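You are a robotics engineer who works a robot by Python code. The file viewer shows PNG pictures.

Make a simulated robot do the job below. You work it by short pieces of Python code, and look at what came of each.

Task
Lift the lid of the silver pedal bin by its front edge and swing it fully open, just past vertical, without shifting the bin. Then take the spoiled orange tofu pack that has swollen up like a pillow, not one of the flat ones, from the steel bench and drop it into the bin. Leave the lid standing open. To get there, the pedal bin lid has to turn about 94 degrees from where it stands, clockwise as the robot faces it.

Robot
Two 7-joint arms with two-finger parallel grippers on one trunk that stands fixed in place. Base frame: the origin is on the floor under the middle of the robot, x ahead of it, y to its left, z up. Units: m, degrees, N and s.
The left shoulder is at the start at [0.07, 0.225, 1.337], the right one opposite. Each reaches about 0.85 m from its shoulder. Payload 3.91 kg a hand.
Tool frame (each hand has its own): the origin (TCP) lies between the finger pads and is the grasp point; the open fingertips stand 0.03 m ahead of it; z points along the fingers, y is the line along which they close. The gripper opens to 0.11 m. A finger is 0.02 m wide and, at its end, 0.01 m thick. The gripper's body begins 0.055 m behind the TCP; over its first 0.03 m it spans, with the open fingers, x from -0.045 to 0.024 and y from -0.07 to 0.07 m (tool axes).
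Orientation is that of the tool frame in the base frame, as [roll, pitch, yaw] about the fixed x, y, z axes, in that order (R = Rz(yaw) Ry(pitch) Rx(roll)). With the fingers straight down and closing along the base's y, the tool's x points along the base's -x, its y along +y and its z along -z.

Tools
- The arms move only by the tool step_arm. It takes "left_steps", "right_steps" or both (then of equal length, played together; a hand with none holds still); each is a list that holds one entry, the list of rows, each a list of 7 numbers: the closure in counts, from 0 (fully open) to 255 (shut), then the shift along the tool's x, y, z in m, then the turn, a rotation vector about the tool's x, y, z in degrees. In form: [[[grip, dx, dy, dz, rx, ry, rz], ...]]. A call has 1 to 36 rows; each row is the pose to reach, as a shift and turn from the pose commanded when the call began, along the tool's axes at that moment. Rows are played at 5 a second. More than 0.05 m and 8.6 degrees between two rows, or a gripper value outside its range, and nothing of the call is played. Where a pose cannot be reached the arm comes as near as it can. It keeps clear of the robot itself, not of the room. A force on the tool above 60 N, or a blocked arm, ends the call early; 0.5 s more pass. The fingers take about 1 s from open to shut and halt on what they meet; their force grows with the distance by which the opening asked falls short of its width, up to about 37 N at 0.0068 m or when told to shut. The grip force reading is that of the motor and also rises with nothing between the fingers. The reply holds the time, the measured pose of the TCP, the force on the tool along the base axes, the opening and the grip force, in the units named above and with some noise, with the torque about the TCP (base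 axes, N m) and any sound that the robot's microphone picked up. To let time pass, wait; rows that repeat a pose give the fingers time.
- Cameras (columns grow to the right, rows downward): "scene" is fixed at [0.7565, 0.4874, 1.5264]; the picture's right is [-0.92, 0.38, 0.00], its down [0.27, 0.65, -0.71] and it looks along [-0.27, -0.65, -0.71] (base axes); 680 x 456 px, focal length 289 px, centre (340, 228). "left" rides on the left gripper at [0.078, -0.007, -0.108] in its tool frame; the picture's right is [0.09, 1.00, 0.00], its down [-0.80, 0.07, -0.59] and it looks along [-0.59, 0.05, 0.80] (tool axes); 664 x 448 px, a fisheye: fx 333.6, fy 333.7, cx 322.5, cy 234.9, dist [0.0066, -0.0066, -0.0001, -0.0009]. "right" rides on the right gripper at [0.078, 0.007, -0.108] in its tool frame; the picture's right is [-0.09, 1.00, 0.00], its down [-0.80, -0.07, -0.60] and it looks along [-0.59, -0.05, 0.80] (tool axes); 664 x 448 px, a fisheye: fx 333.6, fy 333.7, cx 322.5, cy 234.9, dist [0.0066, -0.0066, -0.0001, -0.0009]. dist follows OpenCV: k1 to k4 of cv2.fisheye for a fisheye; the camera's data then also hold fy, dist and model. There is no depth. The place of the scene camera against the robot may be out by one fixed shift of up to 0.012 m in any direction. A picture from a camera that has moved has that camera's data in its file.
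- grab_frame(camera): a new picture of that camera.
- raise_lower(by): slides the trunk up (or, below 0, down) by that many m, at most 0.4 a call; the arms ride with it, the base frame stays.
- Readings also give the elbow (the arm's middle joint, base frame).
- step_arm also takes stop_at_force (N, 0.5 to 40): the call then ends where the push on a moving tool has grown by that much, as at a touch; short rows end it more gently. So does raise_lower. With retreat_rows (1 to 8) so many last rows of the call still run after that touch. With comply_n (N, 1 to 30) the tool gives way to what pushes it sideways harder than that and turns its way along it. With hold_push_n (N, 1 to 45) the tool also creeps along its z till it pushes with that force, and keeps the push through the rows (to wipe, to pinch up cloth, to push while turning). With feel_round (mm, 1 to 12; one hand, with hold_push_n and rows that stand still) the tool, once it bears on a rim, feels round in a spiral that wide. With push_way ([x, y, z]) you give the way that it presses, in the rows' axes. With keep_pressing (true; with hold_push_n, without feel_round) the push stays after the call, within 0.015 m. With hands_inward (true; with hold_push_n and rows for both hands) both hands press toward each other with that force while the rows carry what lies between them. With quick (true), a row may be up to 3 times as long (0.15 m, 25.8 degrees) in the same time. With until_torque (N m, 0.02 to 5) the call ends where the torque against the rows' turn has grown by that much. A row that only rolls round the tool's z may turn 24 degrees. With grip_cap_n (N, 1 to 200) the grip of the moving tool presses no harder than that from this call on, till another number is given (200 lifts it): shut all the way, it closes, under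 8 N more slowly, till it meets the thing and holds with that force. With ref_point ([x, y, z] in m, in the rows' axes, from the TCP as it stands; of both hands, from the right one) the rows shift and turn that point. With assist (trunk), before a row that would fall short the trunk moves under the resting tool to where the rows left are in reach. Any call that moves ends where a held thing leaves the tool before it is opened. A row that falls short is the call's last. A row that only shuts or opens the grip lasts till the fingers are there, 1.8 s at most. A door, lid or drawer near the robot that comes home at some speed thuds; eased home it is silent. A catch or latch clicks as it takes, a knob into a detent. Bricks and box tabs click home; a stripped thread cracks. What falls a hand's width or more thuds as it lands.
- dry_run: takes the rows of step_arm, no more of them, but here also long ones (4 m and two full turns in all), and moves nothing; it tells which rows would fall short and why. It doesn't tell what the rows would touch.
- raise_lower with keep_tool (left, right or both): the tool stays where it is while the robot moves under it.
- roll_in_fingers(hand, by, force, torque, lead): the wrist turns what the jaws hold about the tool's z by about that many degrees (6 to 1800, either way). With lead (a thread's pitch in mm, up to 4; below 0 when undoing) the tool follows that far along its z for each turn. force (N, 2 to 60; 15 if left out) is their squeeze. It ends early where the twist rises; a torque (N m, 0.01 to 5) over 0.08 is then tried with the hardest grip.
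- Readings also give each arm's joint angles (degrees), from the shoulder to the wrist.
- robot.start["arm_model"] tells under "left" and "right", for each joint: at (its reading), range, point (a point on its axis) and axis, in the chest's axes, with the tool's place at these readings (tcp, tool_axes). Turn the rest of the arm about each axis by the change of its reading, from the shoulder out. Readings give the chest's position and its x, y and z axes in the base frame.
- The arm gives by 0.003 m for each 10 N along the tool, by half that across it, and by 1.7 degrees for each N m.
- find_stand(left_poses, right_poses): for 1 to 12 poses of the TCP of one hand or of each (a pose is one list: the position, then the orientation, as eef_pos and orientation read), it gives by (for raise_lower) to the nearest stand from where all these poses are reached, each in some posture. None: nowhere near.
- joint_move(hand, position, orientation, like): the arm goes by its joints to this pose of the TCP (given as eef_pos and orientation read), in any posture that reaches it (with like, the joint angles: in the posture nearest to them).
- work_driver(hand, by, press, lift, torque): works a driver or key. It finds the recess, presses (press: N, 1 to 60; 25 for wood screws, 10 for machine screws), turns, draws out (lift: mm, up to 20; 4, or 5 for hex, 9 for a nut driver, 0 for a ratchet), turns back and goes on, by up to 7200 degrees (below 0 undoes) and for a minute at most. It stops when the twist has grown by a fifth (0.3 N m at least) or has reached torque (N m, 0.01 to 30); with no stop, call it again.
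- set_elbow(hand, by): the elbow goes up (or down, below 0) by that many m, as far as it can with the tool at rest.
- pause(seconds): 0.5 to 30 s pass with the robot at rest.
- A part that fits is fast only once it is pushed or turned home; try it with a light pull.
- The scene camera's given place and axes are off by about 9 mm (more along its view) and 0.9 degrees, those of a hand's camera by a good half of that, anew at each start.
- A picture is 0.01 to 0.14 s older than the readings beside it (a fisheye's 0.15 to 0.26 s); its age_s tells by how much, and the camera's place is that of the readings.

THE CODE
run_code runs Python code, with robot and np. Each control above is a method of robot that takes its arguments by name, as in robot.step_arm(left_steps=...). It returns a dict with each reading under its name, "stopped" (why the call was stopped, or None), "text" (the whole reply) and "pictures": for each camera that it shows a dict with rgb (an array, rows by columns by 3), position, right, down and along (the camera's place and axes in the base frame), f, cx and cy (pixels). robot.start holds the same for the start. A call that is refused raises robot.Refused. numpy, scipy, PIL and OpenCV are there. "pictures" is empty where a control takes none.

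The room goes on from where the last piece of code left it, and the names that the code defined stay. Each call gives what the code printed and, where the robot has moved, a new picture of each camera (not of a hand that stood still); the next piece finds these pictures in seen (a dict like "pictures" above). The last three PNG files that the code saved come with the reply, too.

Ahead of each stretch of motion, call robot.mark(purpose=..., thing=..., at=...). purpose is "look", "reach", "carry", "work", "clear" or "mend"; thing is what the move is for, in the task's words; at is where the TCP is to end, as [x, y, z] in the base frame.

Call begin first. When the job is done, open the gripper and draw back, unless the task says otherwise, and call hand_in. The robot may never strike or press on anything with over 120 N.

Request:
begin()

```text
The code runs in /workdir/runs/start0.
clock: 0.0
left_eef_pos: [0.5704, 0.1282, 1.1366]
left_orientation: [-180.0, 0.0, 180.0]
left_force: [-0.6, -0.7, -0.7]
left_ft_torque: [0.0, 0.0, -0.03]
left_opening: 0.1099
left_finger_force: 0.0
left_joint angles: [108.7, 21.0, -108.5, 73.7, -83.7, 19.7, 141.0]
left_elbow: [0.346, 0.3143, 1.4233]
right_eef_pos: [0.5507, -0.2719, 1.2243]
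right_orientation: [179.9, -0.1, 179.9]
right_force: [-1.2, 0.0, -0.3]
right_ft_torque: [-0.01, 0.01, 0.0]
right_opening: 0.11
right_finger_force: 0.0
right_joint angles: [-48.5, 145.8, 50.6, 81.3, -82.6, 34.7, 127.6]
right_elbow: [0.2711, -0.3838, 1.4967]
trunk travel left (down, up): [-0.832, 0.108]
chest position: [0.0058, -0.0006, 1.3367]
chest axes: [[1.0, 0.0, -0.005], [0.0, 1.0, 0.0006], [0.005, -0.0006, 1.0]]
at 0 s; pictures: scene, right, left
```

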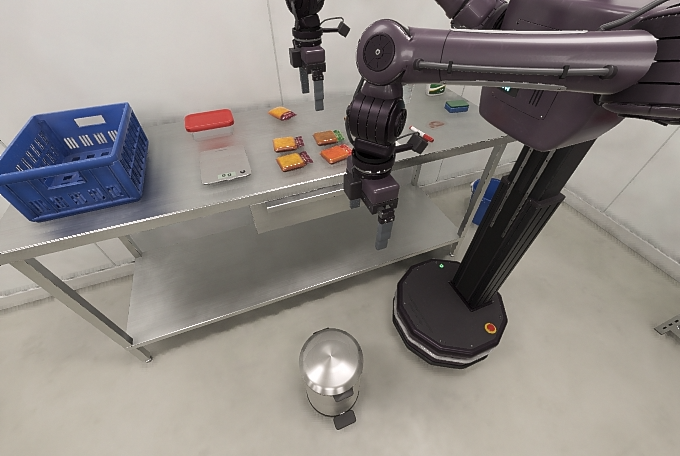

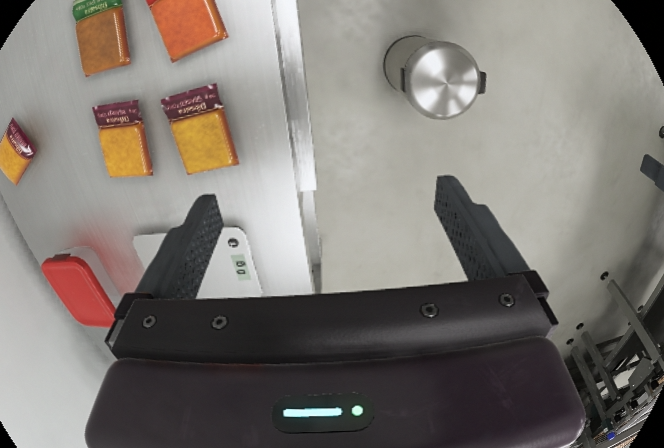

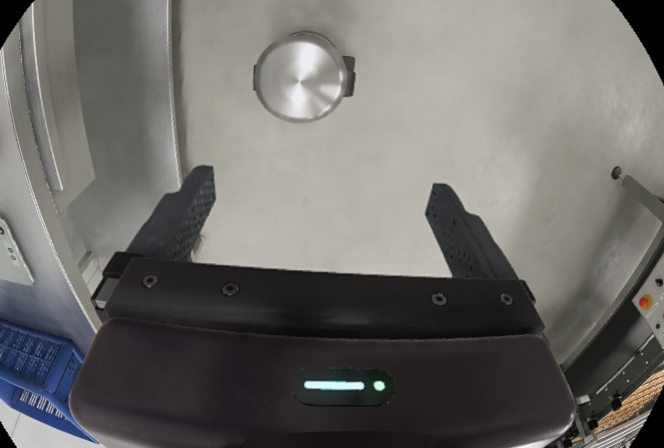

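```python
import cv2, json
from PIL import Image
print(robot.start.keys())
for k,v in robot.start['pictures'].items():
    print(k,{a:(b if a!='rgb' else b.shape) for a,b in v.items()})
print(robot.start['arm_model'])
P0=robot.start['pictures']
def crop(p,box,s,name):
    im=Image.fromarray(p['rgb'].astype(np.uint8)).crop(box)
    im=im.resize((int(im.width*s),int(im.height*s)),Image.LANCZOS); im.save(name)
crop(P0['scene'],(270,300,400,445),7,'a.png')
crop(P0['scene'],(250,90,380,190),8,'b.png')
crop(P0['right'],(0,0,260,220),4,'c.png')
```

```text
dict_keys(['stopped', 'text', 'clock', 'left_eef_pos', 'left_orientation', 'left_force', 'left_ft_torque', 'left_opening', 'left_finger_force', 'left_joint angles', 'left_elbow', 'right_eef_pos', 'right_orientation', 'right_force', 'right_ft_torque', 'right_opening', 'right_finger_force', 'right_joint angles', 'right_elbow', 'trunk travel left (down, up)', 'chest position', 'chest axes', 'pictures', 'arm_model'])
scene {'position': array([0.7565, 0.4874, 1.5264]), 'right': array([-0.9238,  0.383 ,  0.    ]), 'down': array([ 0.2714,  0.6546, -0.7056]), 'along': array([-0.2702, -0.6518, -0.7086]), 'f': 289.1, 'cx': 340.0, 'cy': 228.0, 'age_s': 0.028, 'rgb': (456, 680, 3)}
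right {'position': array([ 0.4727, -0.2659,  1.3337]), 'right': array([0.0882, 0.9961, 0.0016]), 'down': array([ 0.801 , -0.0718,  0.5943]), 'along': array([ 0.5921, -0.0512, -0.8042]), 'f': 333.6, 'cx': 322.5, 'cy': 234.9, 'fy': 333.7, 'dist': array([ 0.0066, -0.0066, -0.0001, -0.0009]), 'model': 'fisheye', 'age_s': 0.16, 'rgb': (448, 664, 3)}
left {'position': array([0.4942, 0.1233, 1.2467]), 'right': array([-0.0887,  0.996 ,  0.0016]), 'down': array([0.8022, 0.0703, 0.593 ]), 'along': array([ 0.5904,  0.0539, -0.8053]), 'f': 333.6, 'cx': 322.5, 'cy': 234.9, 'fy': 333.7, 'dist': array([ 0.0066, -0.0066, -0.0001, -0.0009]), 'model': 'fisheye', 'age_s': 0.215, 'rgb': (448, 664, 3)}
{'left': {'at': [108.7, 20.98, -108.45, 73.73, -83.74, 19.72, 141.05], 'range': [[-66.0, 170.0], [-23.0, 147.0], [-147.0, 147.0], [2.0, 144.0], [-84.0, 84.0], [-115.0, 115.0], [-172.0, 172.0]], 'point': [[0.0634, 0.1558, 0.0004], [0.0634, 0.2258, 0.0004], [0.1428, 0.258, 0.0277], [0.3367, 0.3155, 0.0877], [0.5378, 0.1136, 0.0673], [0.5582, 0.1295, -0.0031], [0.5587, 0.1294, -0.0581]], 'axis': [[0.0, -1.0, 0.0006], [-0.3253, 0.0006, 0.9456], [-0.8829, -0.3582, -0.3036], [0.2015, 0.295, -0.934], [-0.7288, -0.592, -0.3441], [-0.6286, 0.7777, -0.0066], [-0.0097, 0.0007, 1.0]], 'slides': [False, False, False, False, False, False, False], 'tcp': [0.56, 0.1294, -0.1931], 'tool_axes': [[-1.0, 0.0001, -0.0097], [0.0001, 1.0, -0.0007], [0.0097, -0.0007, -1.0]]}, 'right': {'at': [-48.48, 145.81, 50.64, 81.3, -82.64, 34.67, 127.57], 'range': [[-66.0, 170.0], [-23.0, 147.0], [-147.0, 147.0], [2.0, 144.0], [-84.0, 84.0], [-115.0, 115.0], [-172.0, 172.0]], 'point': [[0.0634, -0.1542, 0.0006], [0.0634, -0.2242, 0.0007], [0.1189, -0.2747, 0.0503], [0.2633, -0.3799, 0.1625], [0.5101, -0.237, 0.146], [0.5367, -0.2708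, 0.0846], [0.5372, -0.2708, 0.0296]], 'axis': [[0.0, -1.0, 0.0006], [-0.6666, 0.0005, 0.7454], [0.6166, -0.5617, 0.5517], [-0.2496, 0.5251, 0.8136], [0.4965, -0.6519, 0.5731], [0.7925, 0.6098, 0.0071], [0.0088, 0.0003, -1.0]], 'slides': [False, False, False, False, False, False, False], 'tcp': [0.5384, -0.2708, -0.1054], 'tool_axes': [[-1.0, -0.0001, -0.0088], [-0.0001, 1.0, 0.0002], [0.0088, 0.0003, -1.0]]}}
at 0 s; pictures: a.png, b.png, c.png
```

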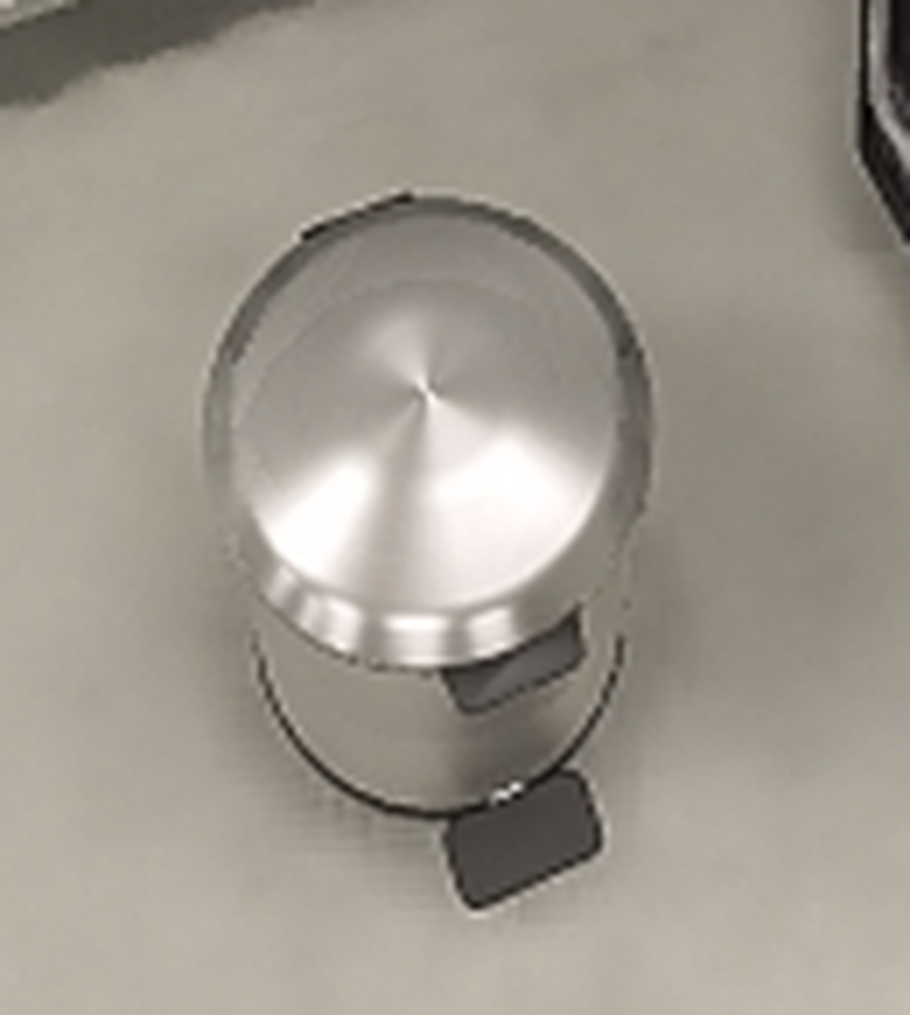

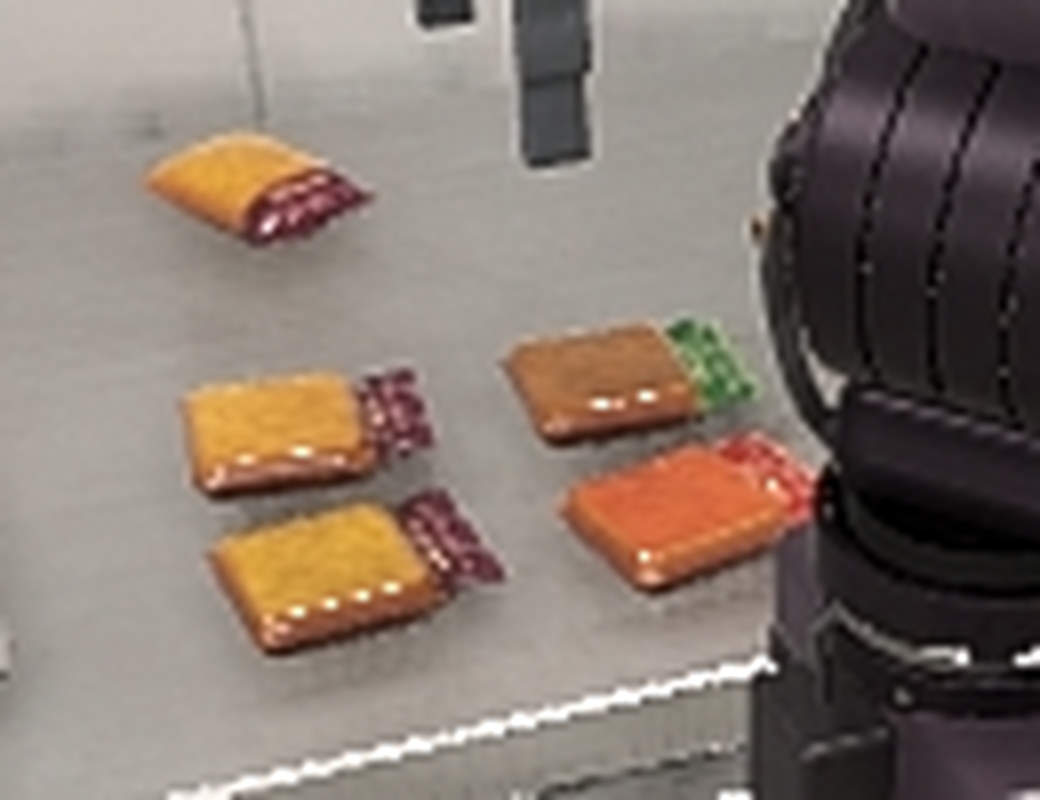

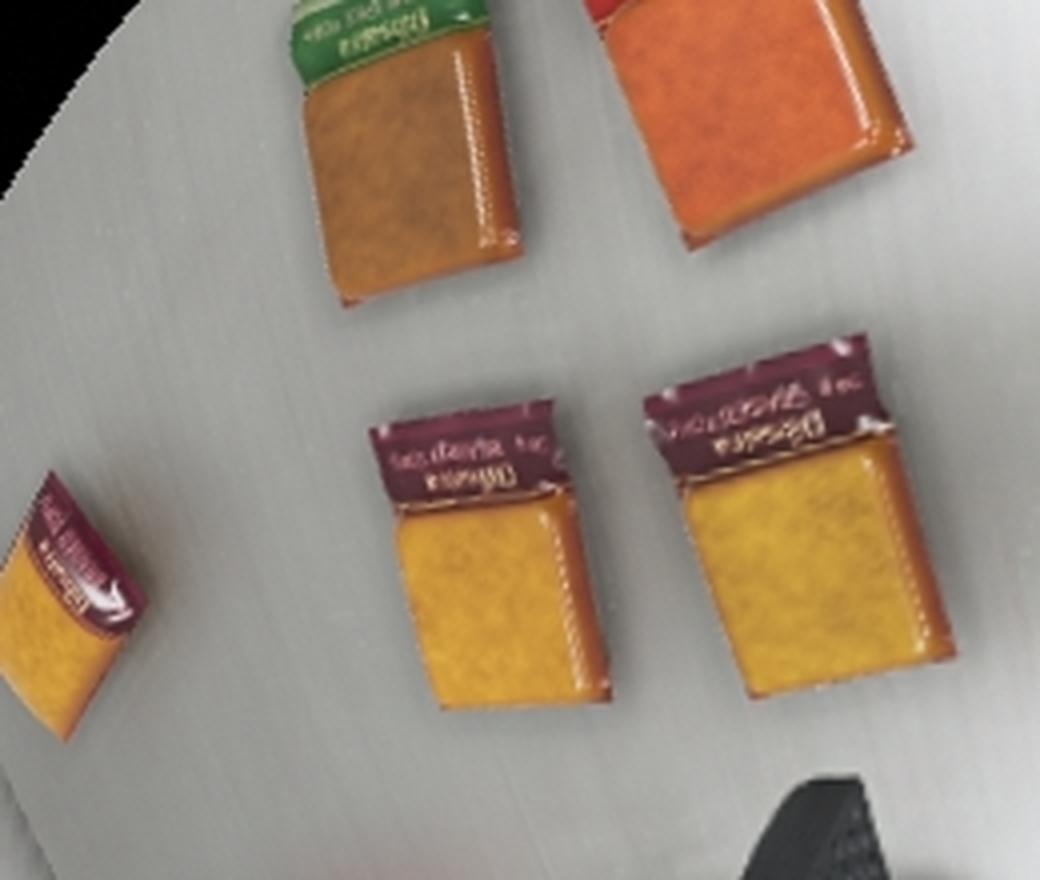

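```python
from scipy.spatial.transform import Rotation as Rot
def ray(p,u,v):
    if p.get('model')=='fisheye':
        K=np.array([[p['f'],0,p['cx']],[0,p['fy'],p['cy']],[0,0,1]])
        xd=(u-p['cx'])/p['f']; yd=(v-p['cy'])/p['fy']; td=np.hypot(xd,yd); k=p['dist']; t=td
        for i in range(20): t=td/(1+k[0]*t**2+k[1]*t**4+k[2]*t**6+k[3]*t**8)
        d=np.array([np.sin(t)*xd/max(td,1e-9),np.sin(t)*yd/max(td,1e-9),np.cos(t)])
    else:
        d=np.array([(u-p['cx'])/p['f'],(v-p['cy'])/p['f'],1.])
    w=d[0]*np.array(p['right'])+d[1]*np.array(p['down'])+d[2]*np.array(p['along'])
    return np.array(p['position']),w/np.linalg.norm(w)
def proj(p,X):
    d=np.array(X)-p['position']; x,y,z=d@p['right'],d@p['down'],d@p['along']
    if p.get('model')=='fisheye':
        r=np.hypot(x,y); t=np.arctan2(r,z); k=p['dist']; td=t*(1+k[0]*t**2+k[1]*t**4+k[2]*t**6+k[3]*t**8)
        return np.array([p['cx']+p['f']*td*x/max(r,1e-9),p['cy']+p['fy']*td*y/max(r,1e-9)])
    return np.array([p['cx']+p['f']*x/z,p['cy']+p['f']*y/z])
def tri(obs):
    A=np.zeros((3,3));b=np.zeros(3)
    for p,u,v in obs:
        o,d=ray(p,u,v);M=np.eye(3)-np.outer(d,d);A+=M;b+=M@o
    X=np.linalg.solve(A,b)
    return X,[np.round(proj(p,X)-[u,v],1) for p,u,v in obs]
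def onz(p,u,v,z):
    o,d=ray(p,u,v);return o+d*(z-o[2])/d[2]
crop(P0['left'],(240,15,370,135),8,'a.png')
crop(P0['right'],(370,20,500,135),8,'b.png')
crop(P0['scene'],(0,0,680,456),2,'c.png')
```

```text
at 0 s; pictures: a.png, b.png, c.png
```

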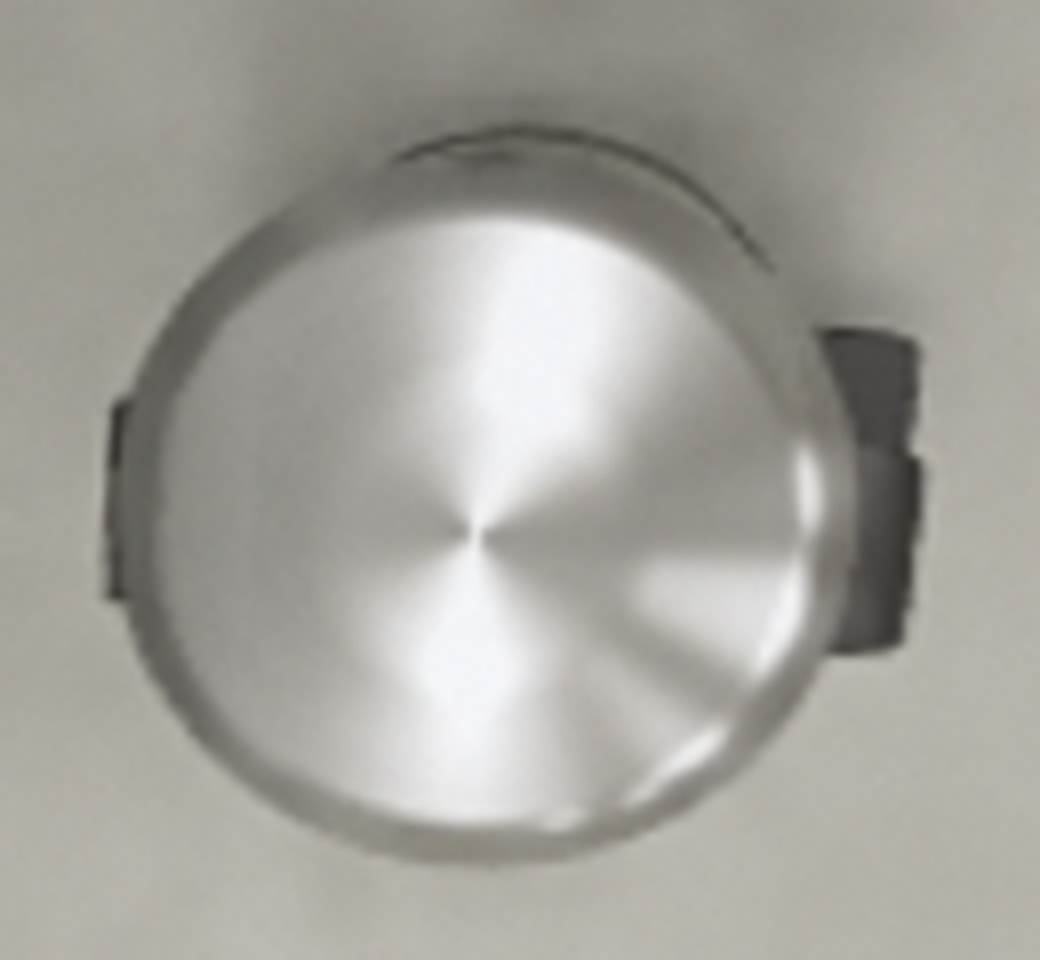

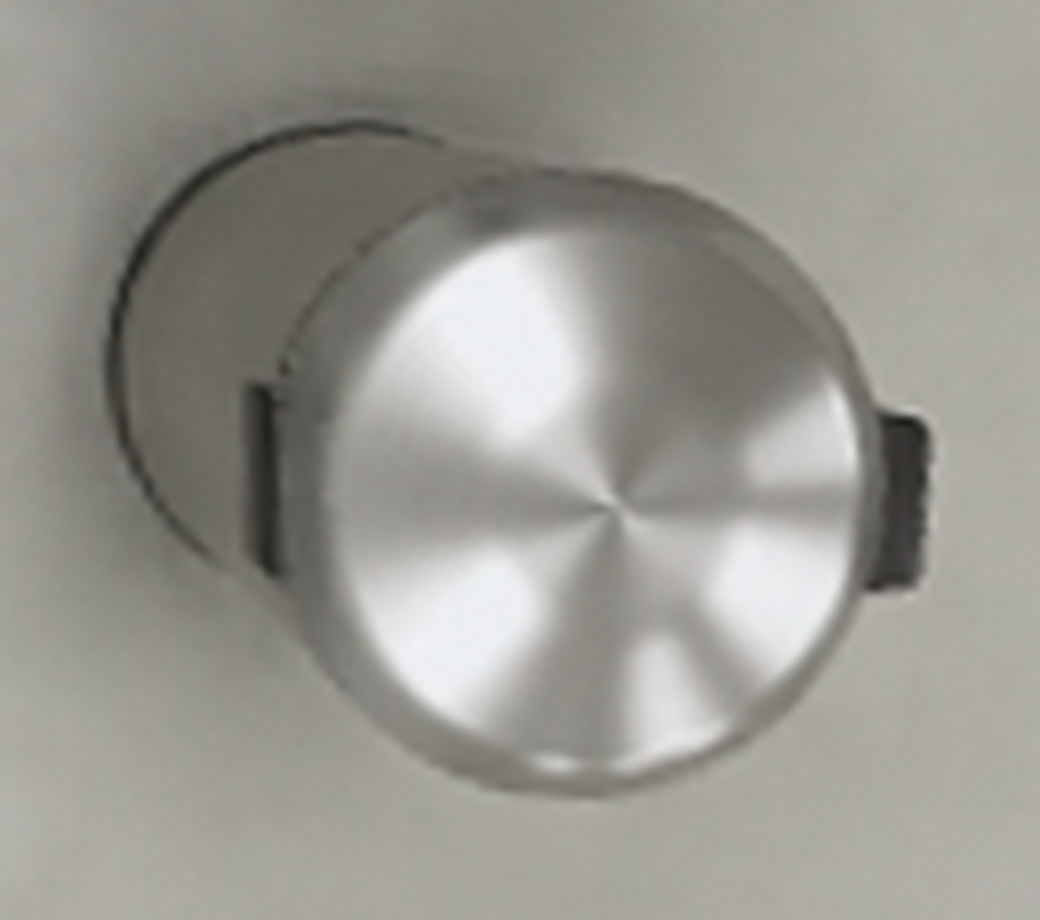

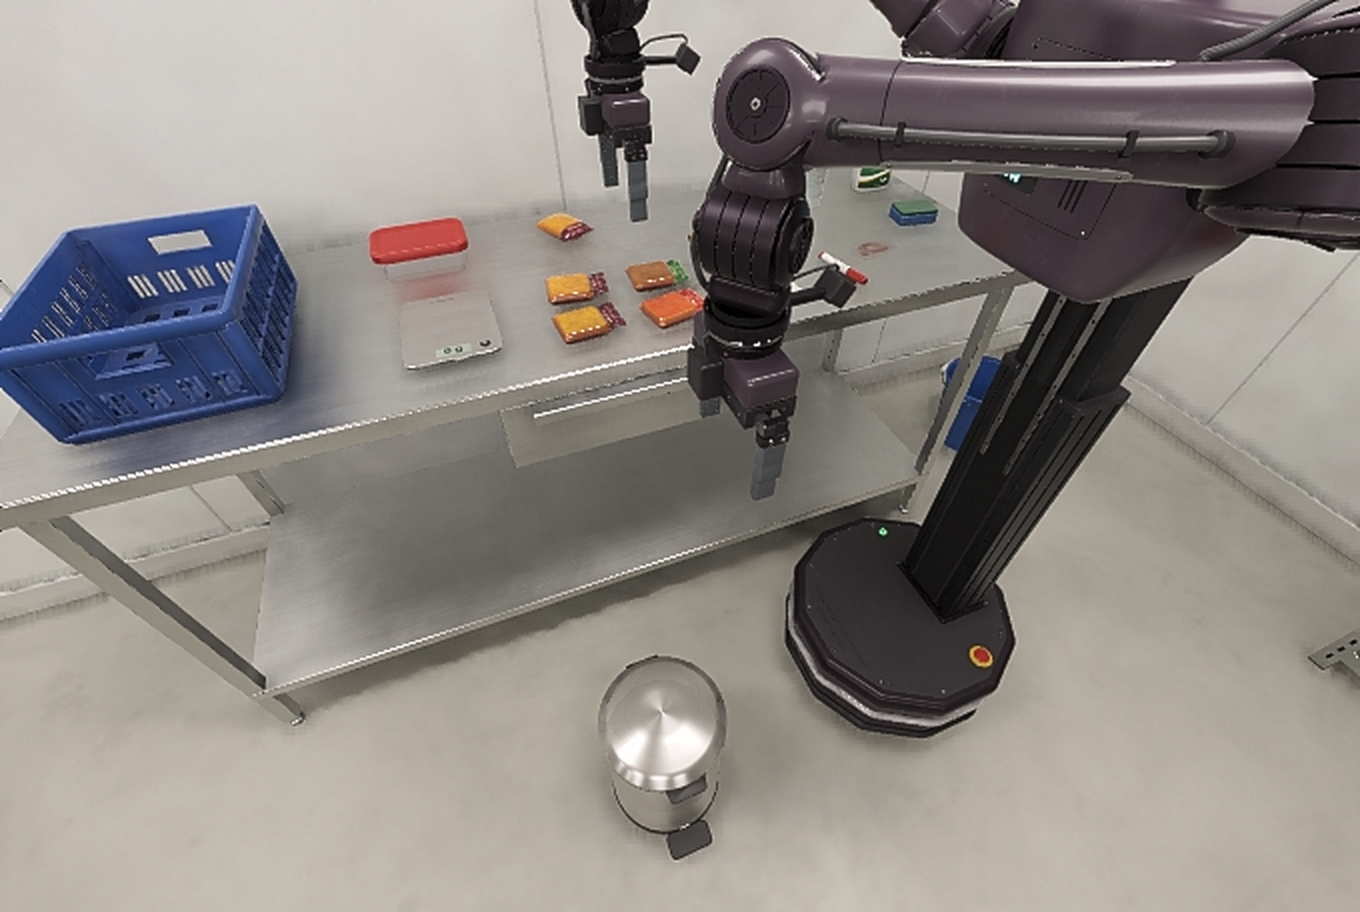

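```python
np.set_printoptions(precision=4,suppress=True,linewidth=160)
S,L,Rr=P0['scene'],P0['left'],P0['right']
s=lambda x,y:(S,270+x/7,300+y/7)
l=lambda x,y:(L,240+x/8,15+y/8)
r=lambda x,y:(Rr,370+x/8,20+y/8)
print('centre',tri([s(427,392),l(476,537),r(617,510)]))
print('centre LR',tri([l(476,537),r(617,510)]))
print('tab -x',tri([s(587,660),l(925,457),r(934,418)]))
print('tab +x',tri([s(465,718),l(905,655),r(918,590)]))
print('hinge -x',tri([s(412,193),l(112,402),r(252,385)]))
print('hinge +x',tri([s(301,235),l(106,600),r(258,572)]))
print('pedal -x',tri([s(608,845),l(922,335)]))
s2=lambda x,y:(S,250+x/8,90+y/8)
r2=lambda x,y:(Rr,x/4,y/4)
print('pack c1',tri([s2(376,197),r2(52,470)]))
print('pack c2',tri([s2(252,246),r2(149,603)]))
print('pack c3',tri([s2(143,182),r2(66,742)]))
print('flat',tri([s2(505,578),r2(866,334)]))
print('flat',tri([s2(268,655),r2(957,657)]))
print('flat',tri([s2(207,497),r2(611,700)]))
print('flat',tri([s2(651,594),r2(914,148)]))
```

```text
centre (array([0.6414, 0.078 , 0.4208]), [array([-4.5,  0.6]), array([-1.5, -1.9]), array([ 3.1, -3.9])])
centre LR (array([0.6554, 0.0804, 0.3894]), [array([-0.1,  1.4]), array([-0. , -1.3])])
tab -x (array([0.6089, 0.2184, 0.3827]), [array([-4.5,  0.3]), array([-0.1, -1.7]), array([ 2.2, -3.2])])
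tab +x (array([0.6763, 0.2185, 0.3813]), [array([-4.7,  0.4]), array([-0.7, -1.5]), array([ 2.6, -3.5])])
hinge -x (array([ 0.6049, -0.0449,  0.3843]), [array([-4.3,  1. ]), array([-2.6, -3.1]), array([ 3.6, -3.2])])
hinge +x (array([ 0.6728, -0.0446,  0.3872]), [array([-4.1,  0.8]), array([-2.5, -2.3]), array([ 3.4, -3.5])])
pedal -x (array([0.5914, 0.2486, 0.1047]), [array([-2.2, -0.7]), array([ 2.1, -2. ])])
pack c1 (array([ 0.4765, -0.6632,  1.0165]), [array([-1.3, -0.9]), array([ 1.8, -4.6])])
pack c2 (array([ 0.5399, -0.6629,  0.9989]), [array([-0.3, -0.3]), array([ 0.4, -1. ])])
pack c3 (array([ 0.5779, -0.734 ,  1.0096]), [array([-0.2, -0.2]), array([ 0.3, -0.6])])
flat (array([ 0.5133, -0.3825,  0.9632]), [array([-3.5, -1. ]), array([  3.7, -10.8])])
flat (array([ 0.6214, -0.3782,  0.9551]), [array([-2.9, -1.4]), array([ 3.2, -8.2])])
flat (array([ 0.6159, -0.4957,  0.9677]), [array([-2.2, -1.5]), array([ 2.7, -6.6])])
flat (array([ 0.4582, -0.3608,  0.953 ]), [array([-5.1, -0.6]), array([  5. , -15.4])])
at 0 s; pictures: none, as the robot has not moved
```

```python
from PIL import ImageDraw
def crop(p,box,s,name,pts=[],lines=[]):
    im=Image.fromarray(p['rgb'].astype(np.uint8)).crop(box)
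    im=im.resize((int(im.width*s),int(im.height*s)),Image.LANCZOS)
    d=ImageDraw.Draw(im)
    for X in pts:
        u,v=(proj(p,X)-box[:2])*s; d.ellipse((u-3,v-3,u+3,v+3),outline=(255,0,0))
    for ln in lines:
        d.line([tuple((proj(p,X)-box[:2])*s) for X in ln],fill=(0,255,0),width=1)
    im.save(name)
st=robot.start
def pose(rd,h): return np.array(rd[h+'_eef_pos']),Rot.from_euler('xyz',rd[h+'_orientation'],degrees=True)
tips=[]
for h in ('left','right'):
    p,R=pose(st,h)
    for sy in (-1,1):
        for x in (-.01,.01):
            for y in (.055,.065): tips.append(p+R.apply([x,sy*y,.03]))
crop(S,(335,180,410,260),12,'a.png',tips)
crop(S,(280,55,340,120),14,'b.png',tips)
crop(L,(120,140,560,320),3,'c.png',tips)
```

```text
at 0 s; pictures: a.png, b.png, c.png
```

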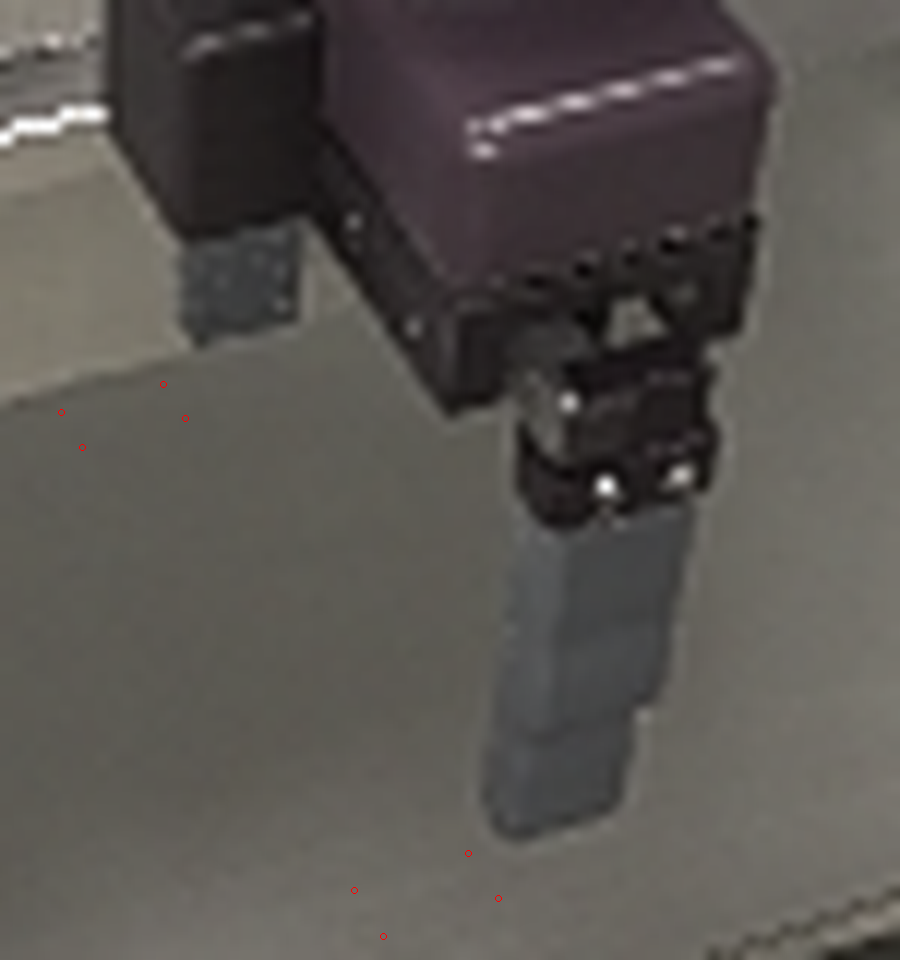

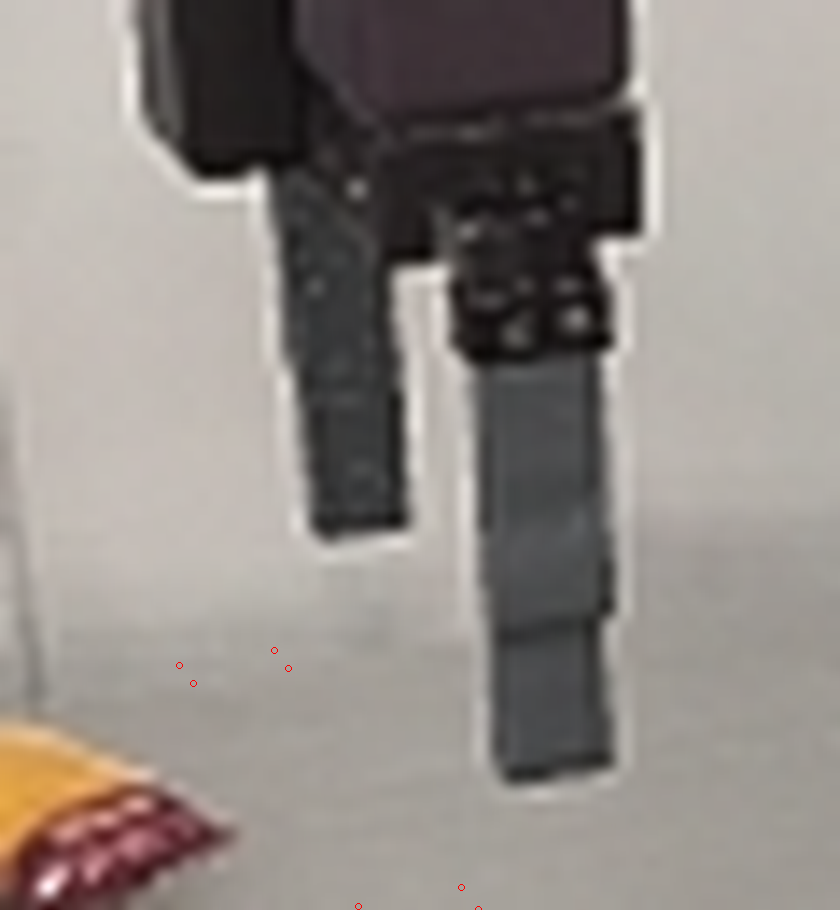

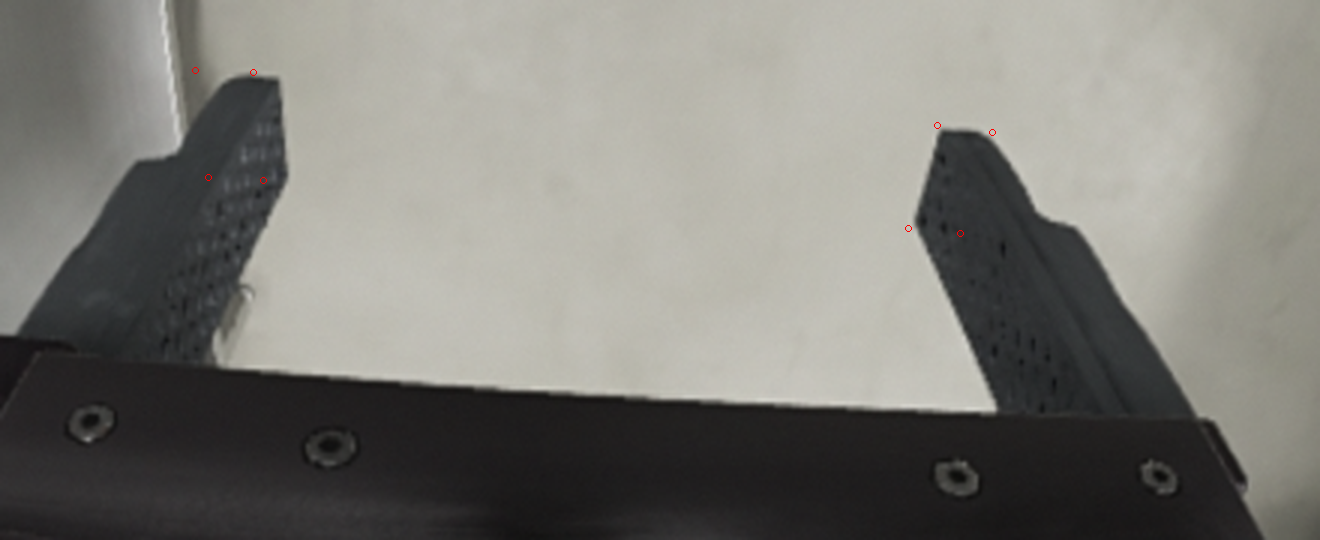

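```python
crop(Rr,(120,140,560,320),3,'a.png',tips)
crop(Rr,(20,200,340,350),4,'b.png')
crop(S,(170,95,360,245),6,'c.png')
```

```text
at 0 s; pictures: a.png, b.png, c.png
```

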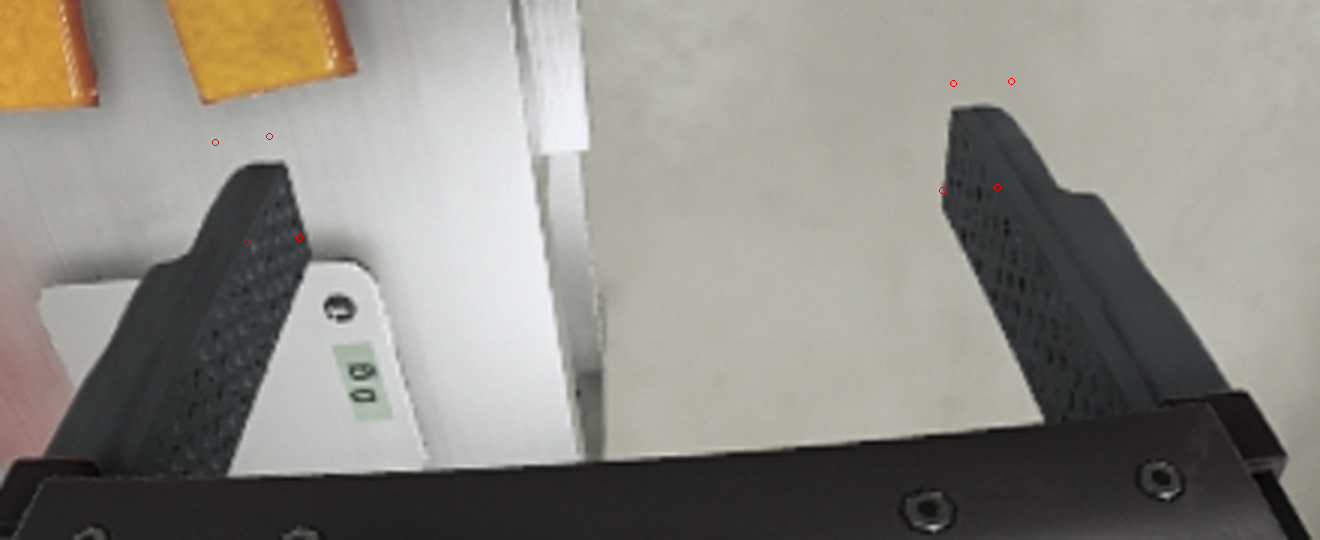

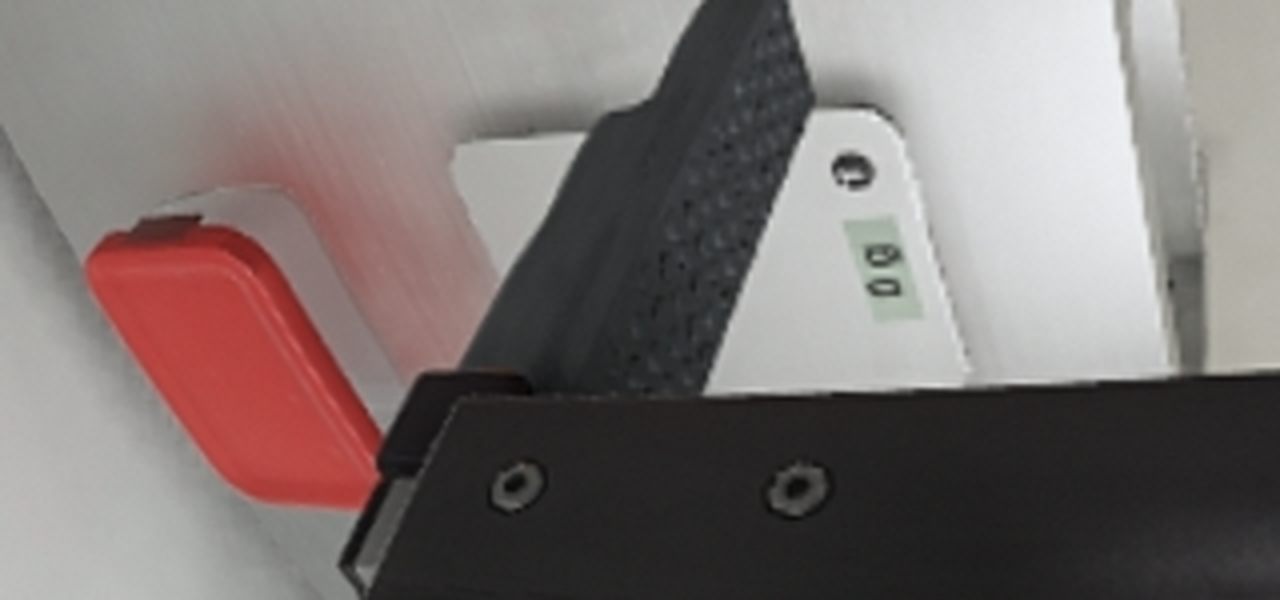

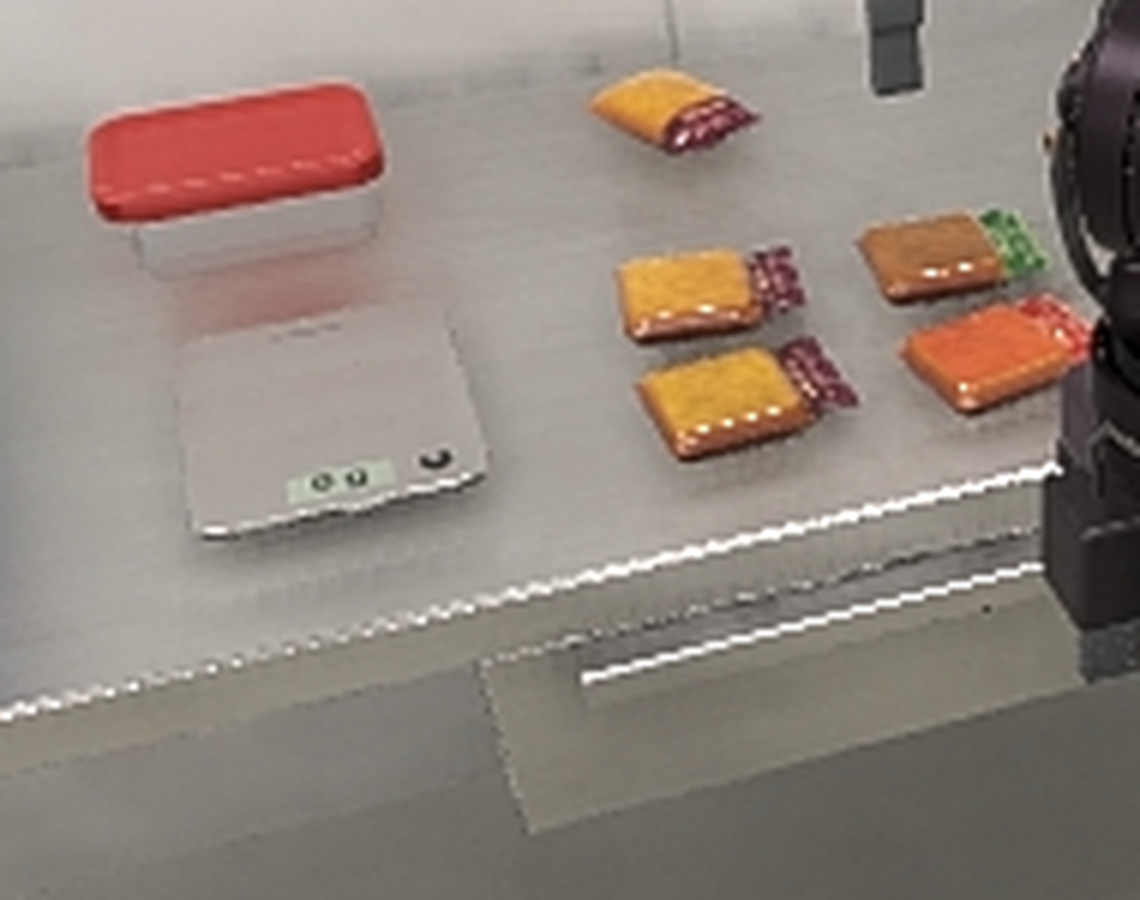

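```python
from scipy.optimize import least_squares
for k in P0: P0[k]['name']=k
def corr(p,c):
    M=np.array([p['right'],p['down'],p['along']]).T
    U,_,Vt=np.linalg.svd(M); M=U@Vt
    M2=M@Rot.from_rotvec(c[:3]).as_matrix()
    q=dict(p); q['position']=np.array(p['position'])+M@c[3:]; q['right'],q['down'],q['along']=M2.T
    return q
sa=lambda x,y:(S,335+x/12,180+y/12)
sb=lambda x,y:(S,280+x/14,55+y/14)
lf=lambda x,y:(L,120+x/3,140+y/3)
rf=lambda x,y:(Rr,120+x/3,140+y/3)
s3=lambda x,y:(S,170+x/6,95+y/6)
r3=lambda x,y:(Rr,20+x/4,200+y/4)
PL,PR=pose(st,'left'),pose(st,'right')
# finger marks: (pose, sx, sy, outer, obs)
FM=[(PL,-1,-1,0,sa(197,347)),(PL,1,-1,0,sa(299,320)),(PL,-1,1,0,sa(483,805)),(PL,-1,1,1,sa(512,843)),(PL,1,1,1,sa(623,808)),
(PR,-1,-1,0,sb(318,541)),(PR,1,-1,0,sb(410,528)),(PR,-1,1,1,sb(505,785)),(PR,1,1,1,sb(614,767)),
(PL,1,-1,0,lf(278,78)),(PL,-1,-1,0,lf(288,180)),(PL,1,1,0,lf(940,130)),(PL,-1,1,0,lf(916,222)),
(PR,1,-1,0,rf(286,163)),(PR,-1,-1,0,rf(311,255)),(PR,1,1,0,rf(952,108)),(PR,-1,1,0,rf(942,207))]
PT={'centre':[s(427,392),l(476,537),r(617,510)],
'tab-':[s(587,660),l(925,457),r(934,418)],'tab+':[s(465,718),l(905,655),r(918,590)],
'h-':[s(412,193),l(112,402),r(252,385)],'h+':[s(301,235),l(106,600),r(258,572)],
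'c1':[s2(376,197),r2(52,470)],'c2':[s2(252,246),r2(149,603)],'c3':[s2(143,182),r2(66,742)],
'f1':[s2(505,578),r2(866,334)],'f2':[s2(268,655),r2(957,657)],'f3':[s2(207,497),r2(611,700)],'f4':[s2(651,594),r2(914,148)],
'f5':[s2(445,490),r2(643,398)],'f6':[s2(206,556),r2(752,698)],'f7':[s2(558,512),r2(692,251)],'f8':[s2(500,362),r2(344,307)],'f9':[s2(414,368),r2(369,429)],
'btn':[s3(435,458),r3(853,171)],'disp':[s3(340,481),r3(883,270)]}
names=['scene','left','right']
def BA(PT,FM,extra=None,verbose=True):
    keys=list(PT)
    x0=np.concatenate([np.zeros(18),[.0095,.055,.03]]+[tri(PT[k])[0] for k in keys])
    def res(x):
        C={n:x[6*i:6*i+6] for i,n in enumerate(names)}; fg=x[18:21]; out=[]
        cache={}
        def cp(p):
            if id(p) not in cache: cache[id(p)]=corr(p,C[p['name']])
            return cache[id(p)]
        for (pp,R),sx,sy,o,(p,u,v) in FM:
            X=pp+R.apply([sx*fg[0],sy*(fg[1]+o*.008),fg[2]]); out+=list((proj(cp(p),X)-[u,v])/(.6 if p['name']=='scene' else 1.))
        for i,k in enumerate(keys):
            for p,u,v in PT[k]: out+=list((proj(cp(p),x[21+3*i:24+3*i])-[u,v])/(.6 if p['name']=='scene' else .9))
        n=len(out)
        out+=list(C['scene'][:3]/np.radians(.9))+list(C['scene'][3:]/[.011,.011,.015])
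        for h in names[1:]: out+=list(C[h][:3]/np.radians(.55))+list(C[h][3:]/.005)
        out+=list((fg-[.0095,.055,.03])/[.001,.0007,.001])
        if extra: out+=list(extra({k:x[21+3*i:24+3*i] for i,k in enumerate(keys)}))
        return np.array(out)
    so=least_squares(res,x0,x_scale=.01); x=so.x
    cov=np.linalg.inv(so.jac.T@so.jac); sd=np.sqrt(np.diag(cov))
    C={n:x[6*i:6*i+6] for i,n in enumerate(names)}
    X={k:x[21+3*i:24+3*i] for i,k in enumerate(keys)}
    if verbose:
        print('cost',so.cost,len(so.fun)-len(x),'max',np.abs(so.fun).max(),x[18:21])
        for n in names: print(n,np.degrees(C[n][:3]),C[n][3:])
        for i,k in enumerate(keys): print(k,X[k],sd[21+3*i:24+3*i],[tuple(np.round(proj(corr(p,C[p['name']]),X[k])-[u,v],1).tolist()) for p,u,v in PT[k]])
    return C,X
C,X=BA(PT,FM)
```

```text
cost 18.36516740786804 63 max 1.7219735608743274 [0.0095 0.0554 0.0303]
scene [-1.0132 -1.1175 -0.5698] [-0.0083  0.0059  0.0122]
left [0.0487 0.0492 0.3091] [-0.0029  0.0007 -0.0061]
right [ 0.342  -0.4172  0.0602] [ 0.0001 -0.0022 -0.0051]
centre [0.6515 0.0796 0.3778] [0.0048 0.0038 0.0095] [(0.0, -0.0), (0.1, 0.3), (-0.1, -0.3)]
tab- [0.6169 0.2246 0.3438] [0.0049 0.0041 0.0102] [(0.2, -0.1), (0.2, 0.4), (-0.3, 0.0)]
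tab+ [0.6864 0.2253 0.3418] [0.0051 0.0041 0.0103] [(-0.3, 0.0), (-0.1, 0.0), (0.3, -0.5)]
h- [ 0.6146 -0.049   0.3336] [0.005  0.0042 0.0103] [(0.2, 0.1), (-0.2, -0.5), (-0.0, 0.9)]
h+ [ 0.6859 -0.0485  0.3354] [0.0052 0.0043 0.0104] [(0.1, -0.0), (0.1, -0.2), (-0.1, 0.3)]
c1 [ 0.4742 -0.8146  0.9106] [0.0034 0.0154 0.0098] [(0.4, 0.2), (-0.1, 0.4)]
c2 [ 0.5524 -0.7853  0.906 ] [0.0028 0.0123 0.0081] [(1.0, 0.7), (-0.5, 1.1)]
c3 [ 0.5995 -0.8783  0.9164] [0.0031 0.0146 0.0081] [(-0.3, -0.3), (0.2, -0.3)]
f1 [ 0.5247 -0.4089  0.9127] [0.0021 0.0027 0.0043] [(0.4, 0.1), (-0.1, 0.3)]
f2 [ 0.6435 -0.4018  0.9078] [0.0023 0.0028 0.0039] [(-0.8, -0.4), (0.3, -0.8)]
f3 [ 0.6403 -0.5453  0.9072] [0.0026 0.0048 0.0049] [(-1.0, -0.6), (0.4, -1.0)]
f4 [ 0.4663 -0.3842  0.9054] [0.0021 0.0025 0.0044] [(-0.6, -0.1), (0.1, -0.5)]
f5 [ 0.5295 -0.4935  0.9124] [0.0022 0.0041 0.005 ] [(0.1, 0.0), (-0.0, 0.1)]
f6 [ 0.6495 -0.4852  0.9092] [0.0025 0.0038 0.0044] [(0.1, 0.0), (-0.0, 0.1)]
f7 [ 0.4836 -0.4656  0.906 ] [0.0022 0.0036 0.0051] [(-0.4, -0.1), (0.1, -0.3)]
f8 [ 0.4633 -0.6162  0.9047] [0.0028 0.0074 0.007 ] [(0.1, 0.0), (-0.0, 0.1)]
f9 [ 0.5115 -0.6137  0.9128] [0.0025 0.007  0.0065] [(-0.2, -0.1), (0.0, -0.1)]
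btn [ 0.7765 -0.4422  0.9162] [0.0028 0.0034 0.0038] [(0.3, 0.2), (-0.1, 0.4)]
disp [ 0.832  -0.4436  0.9141] [0.003  0.0036 0.0039] [(0.2, 0.1), (-0.1, 0.2)]
at 0 s; pictures: none, as the robot has not moved
```

```python
def cc(p): return corr(p,C[p['name']])
def circ(c,rad,z): return [np.array([c[0]+rad*np.cos(a),c[1]+rad*np.sin(a),z]) for a in np.linspace(0,2*np.pi,73)]
c0=X['centre']
ln=[circ(c0,.122,.335),circ(c0,.121,0.01),circ(c0,.105,.367)]
crop(cc(S),(270,300,400,445),7,'a.png',[X[k] for k in ('tab-','tab+','h-','h+')],ln)
crop(cc(L),(240,15,370,135),8,'b.png',[X[k] for k in ('tab-','tab+','h-','h+')],ln)
crop(cc(Rr),(370,20,500,135),8,'c.png',[X[k] for k in ('tab-','tab+','h-','h+')],ln)
Sc=cc(S)
for uv in [(0,715),(560,585),(1050,468)]:
    print('bench edge',onz(Sc,170+uv[0]/6,95+uv[1]/6,.9))
```

```text
bench edge [ 1.0206 -0.3217  0.9   ]
bench edge [ 0.7304 -0.3194  0.9   ]
bench edge [ 0.4352 -0.3202  0.9   ]
at 0 s; pictures: a.png, b.png, c.png
```

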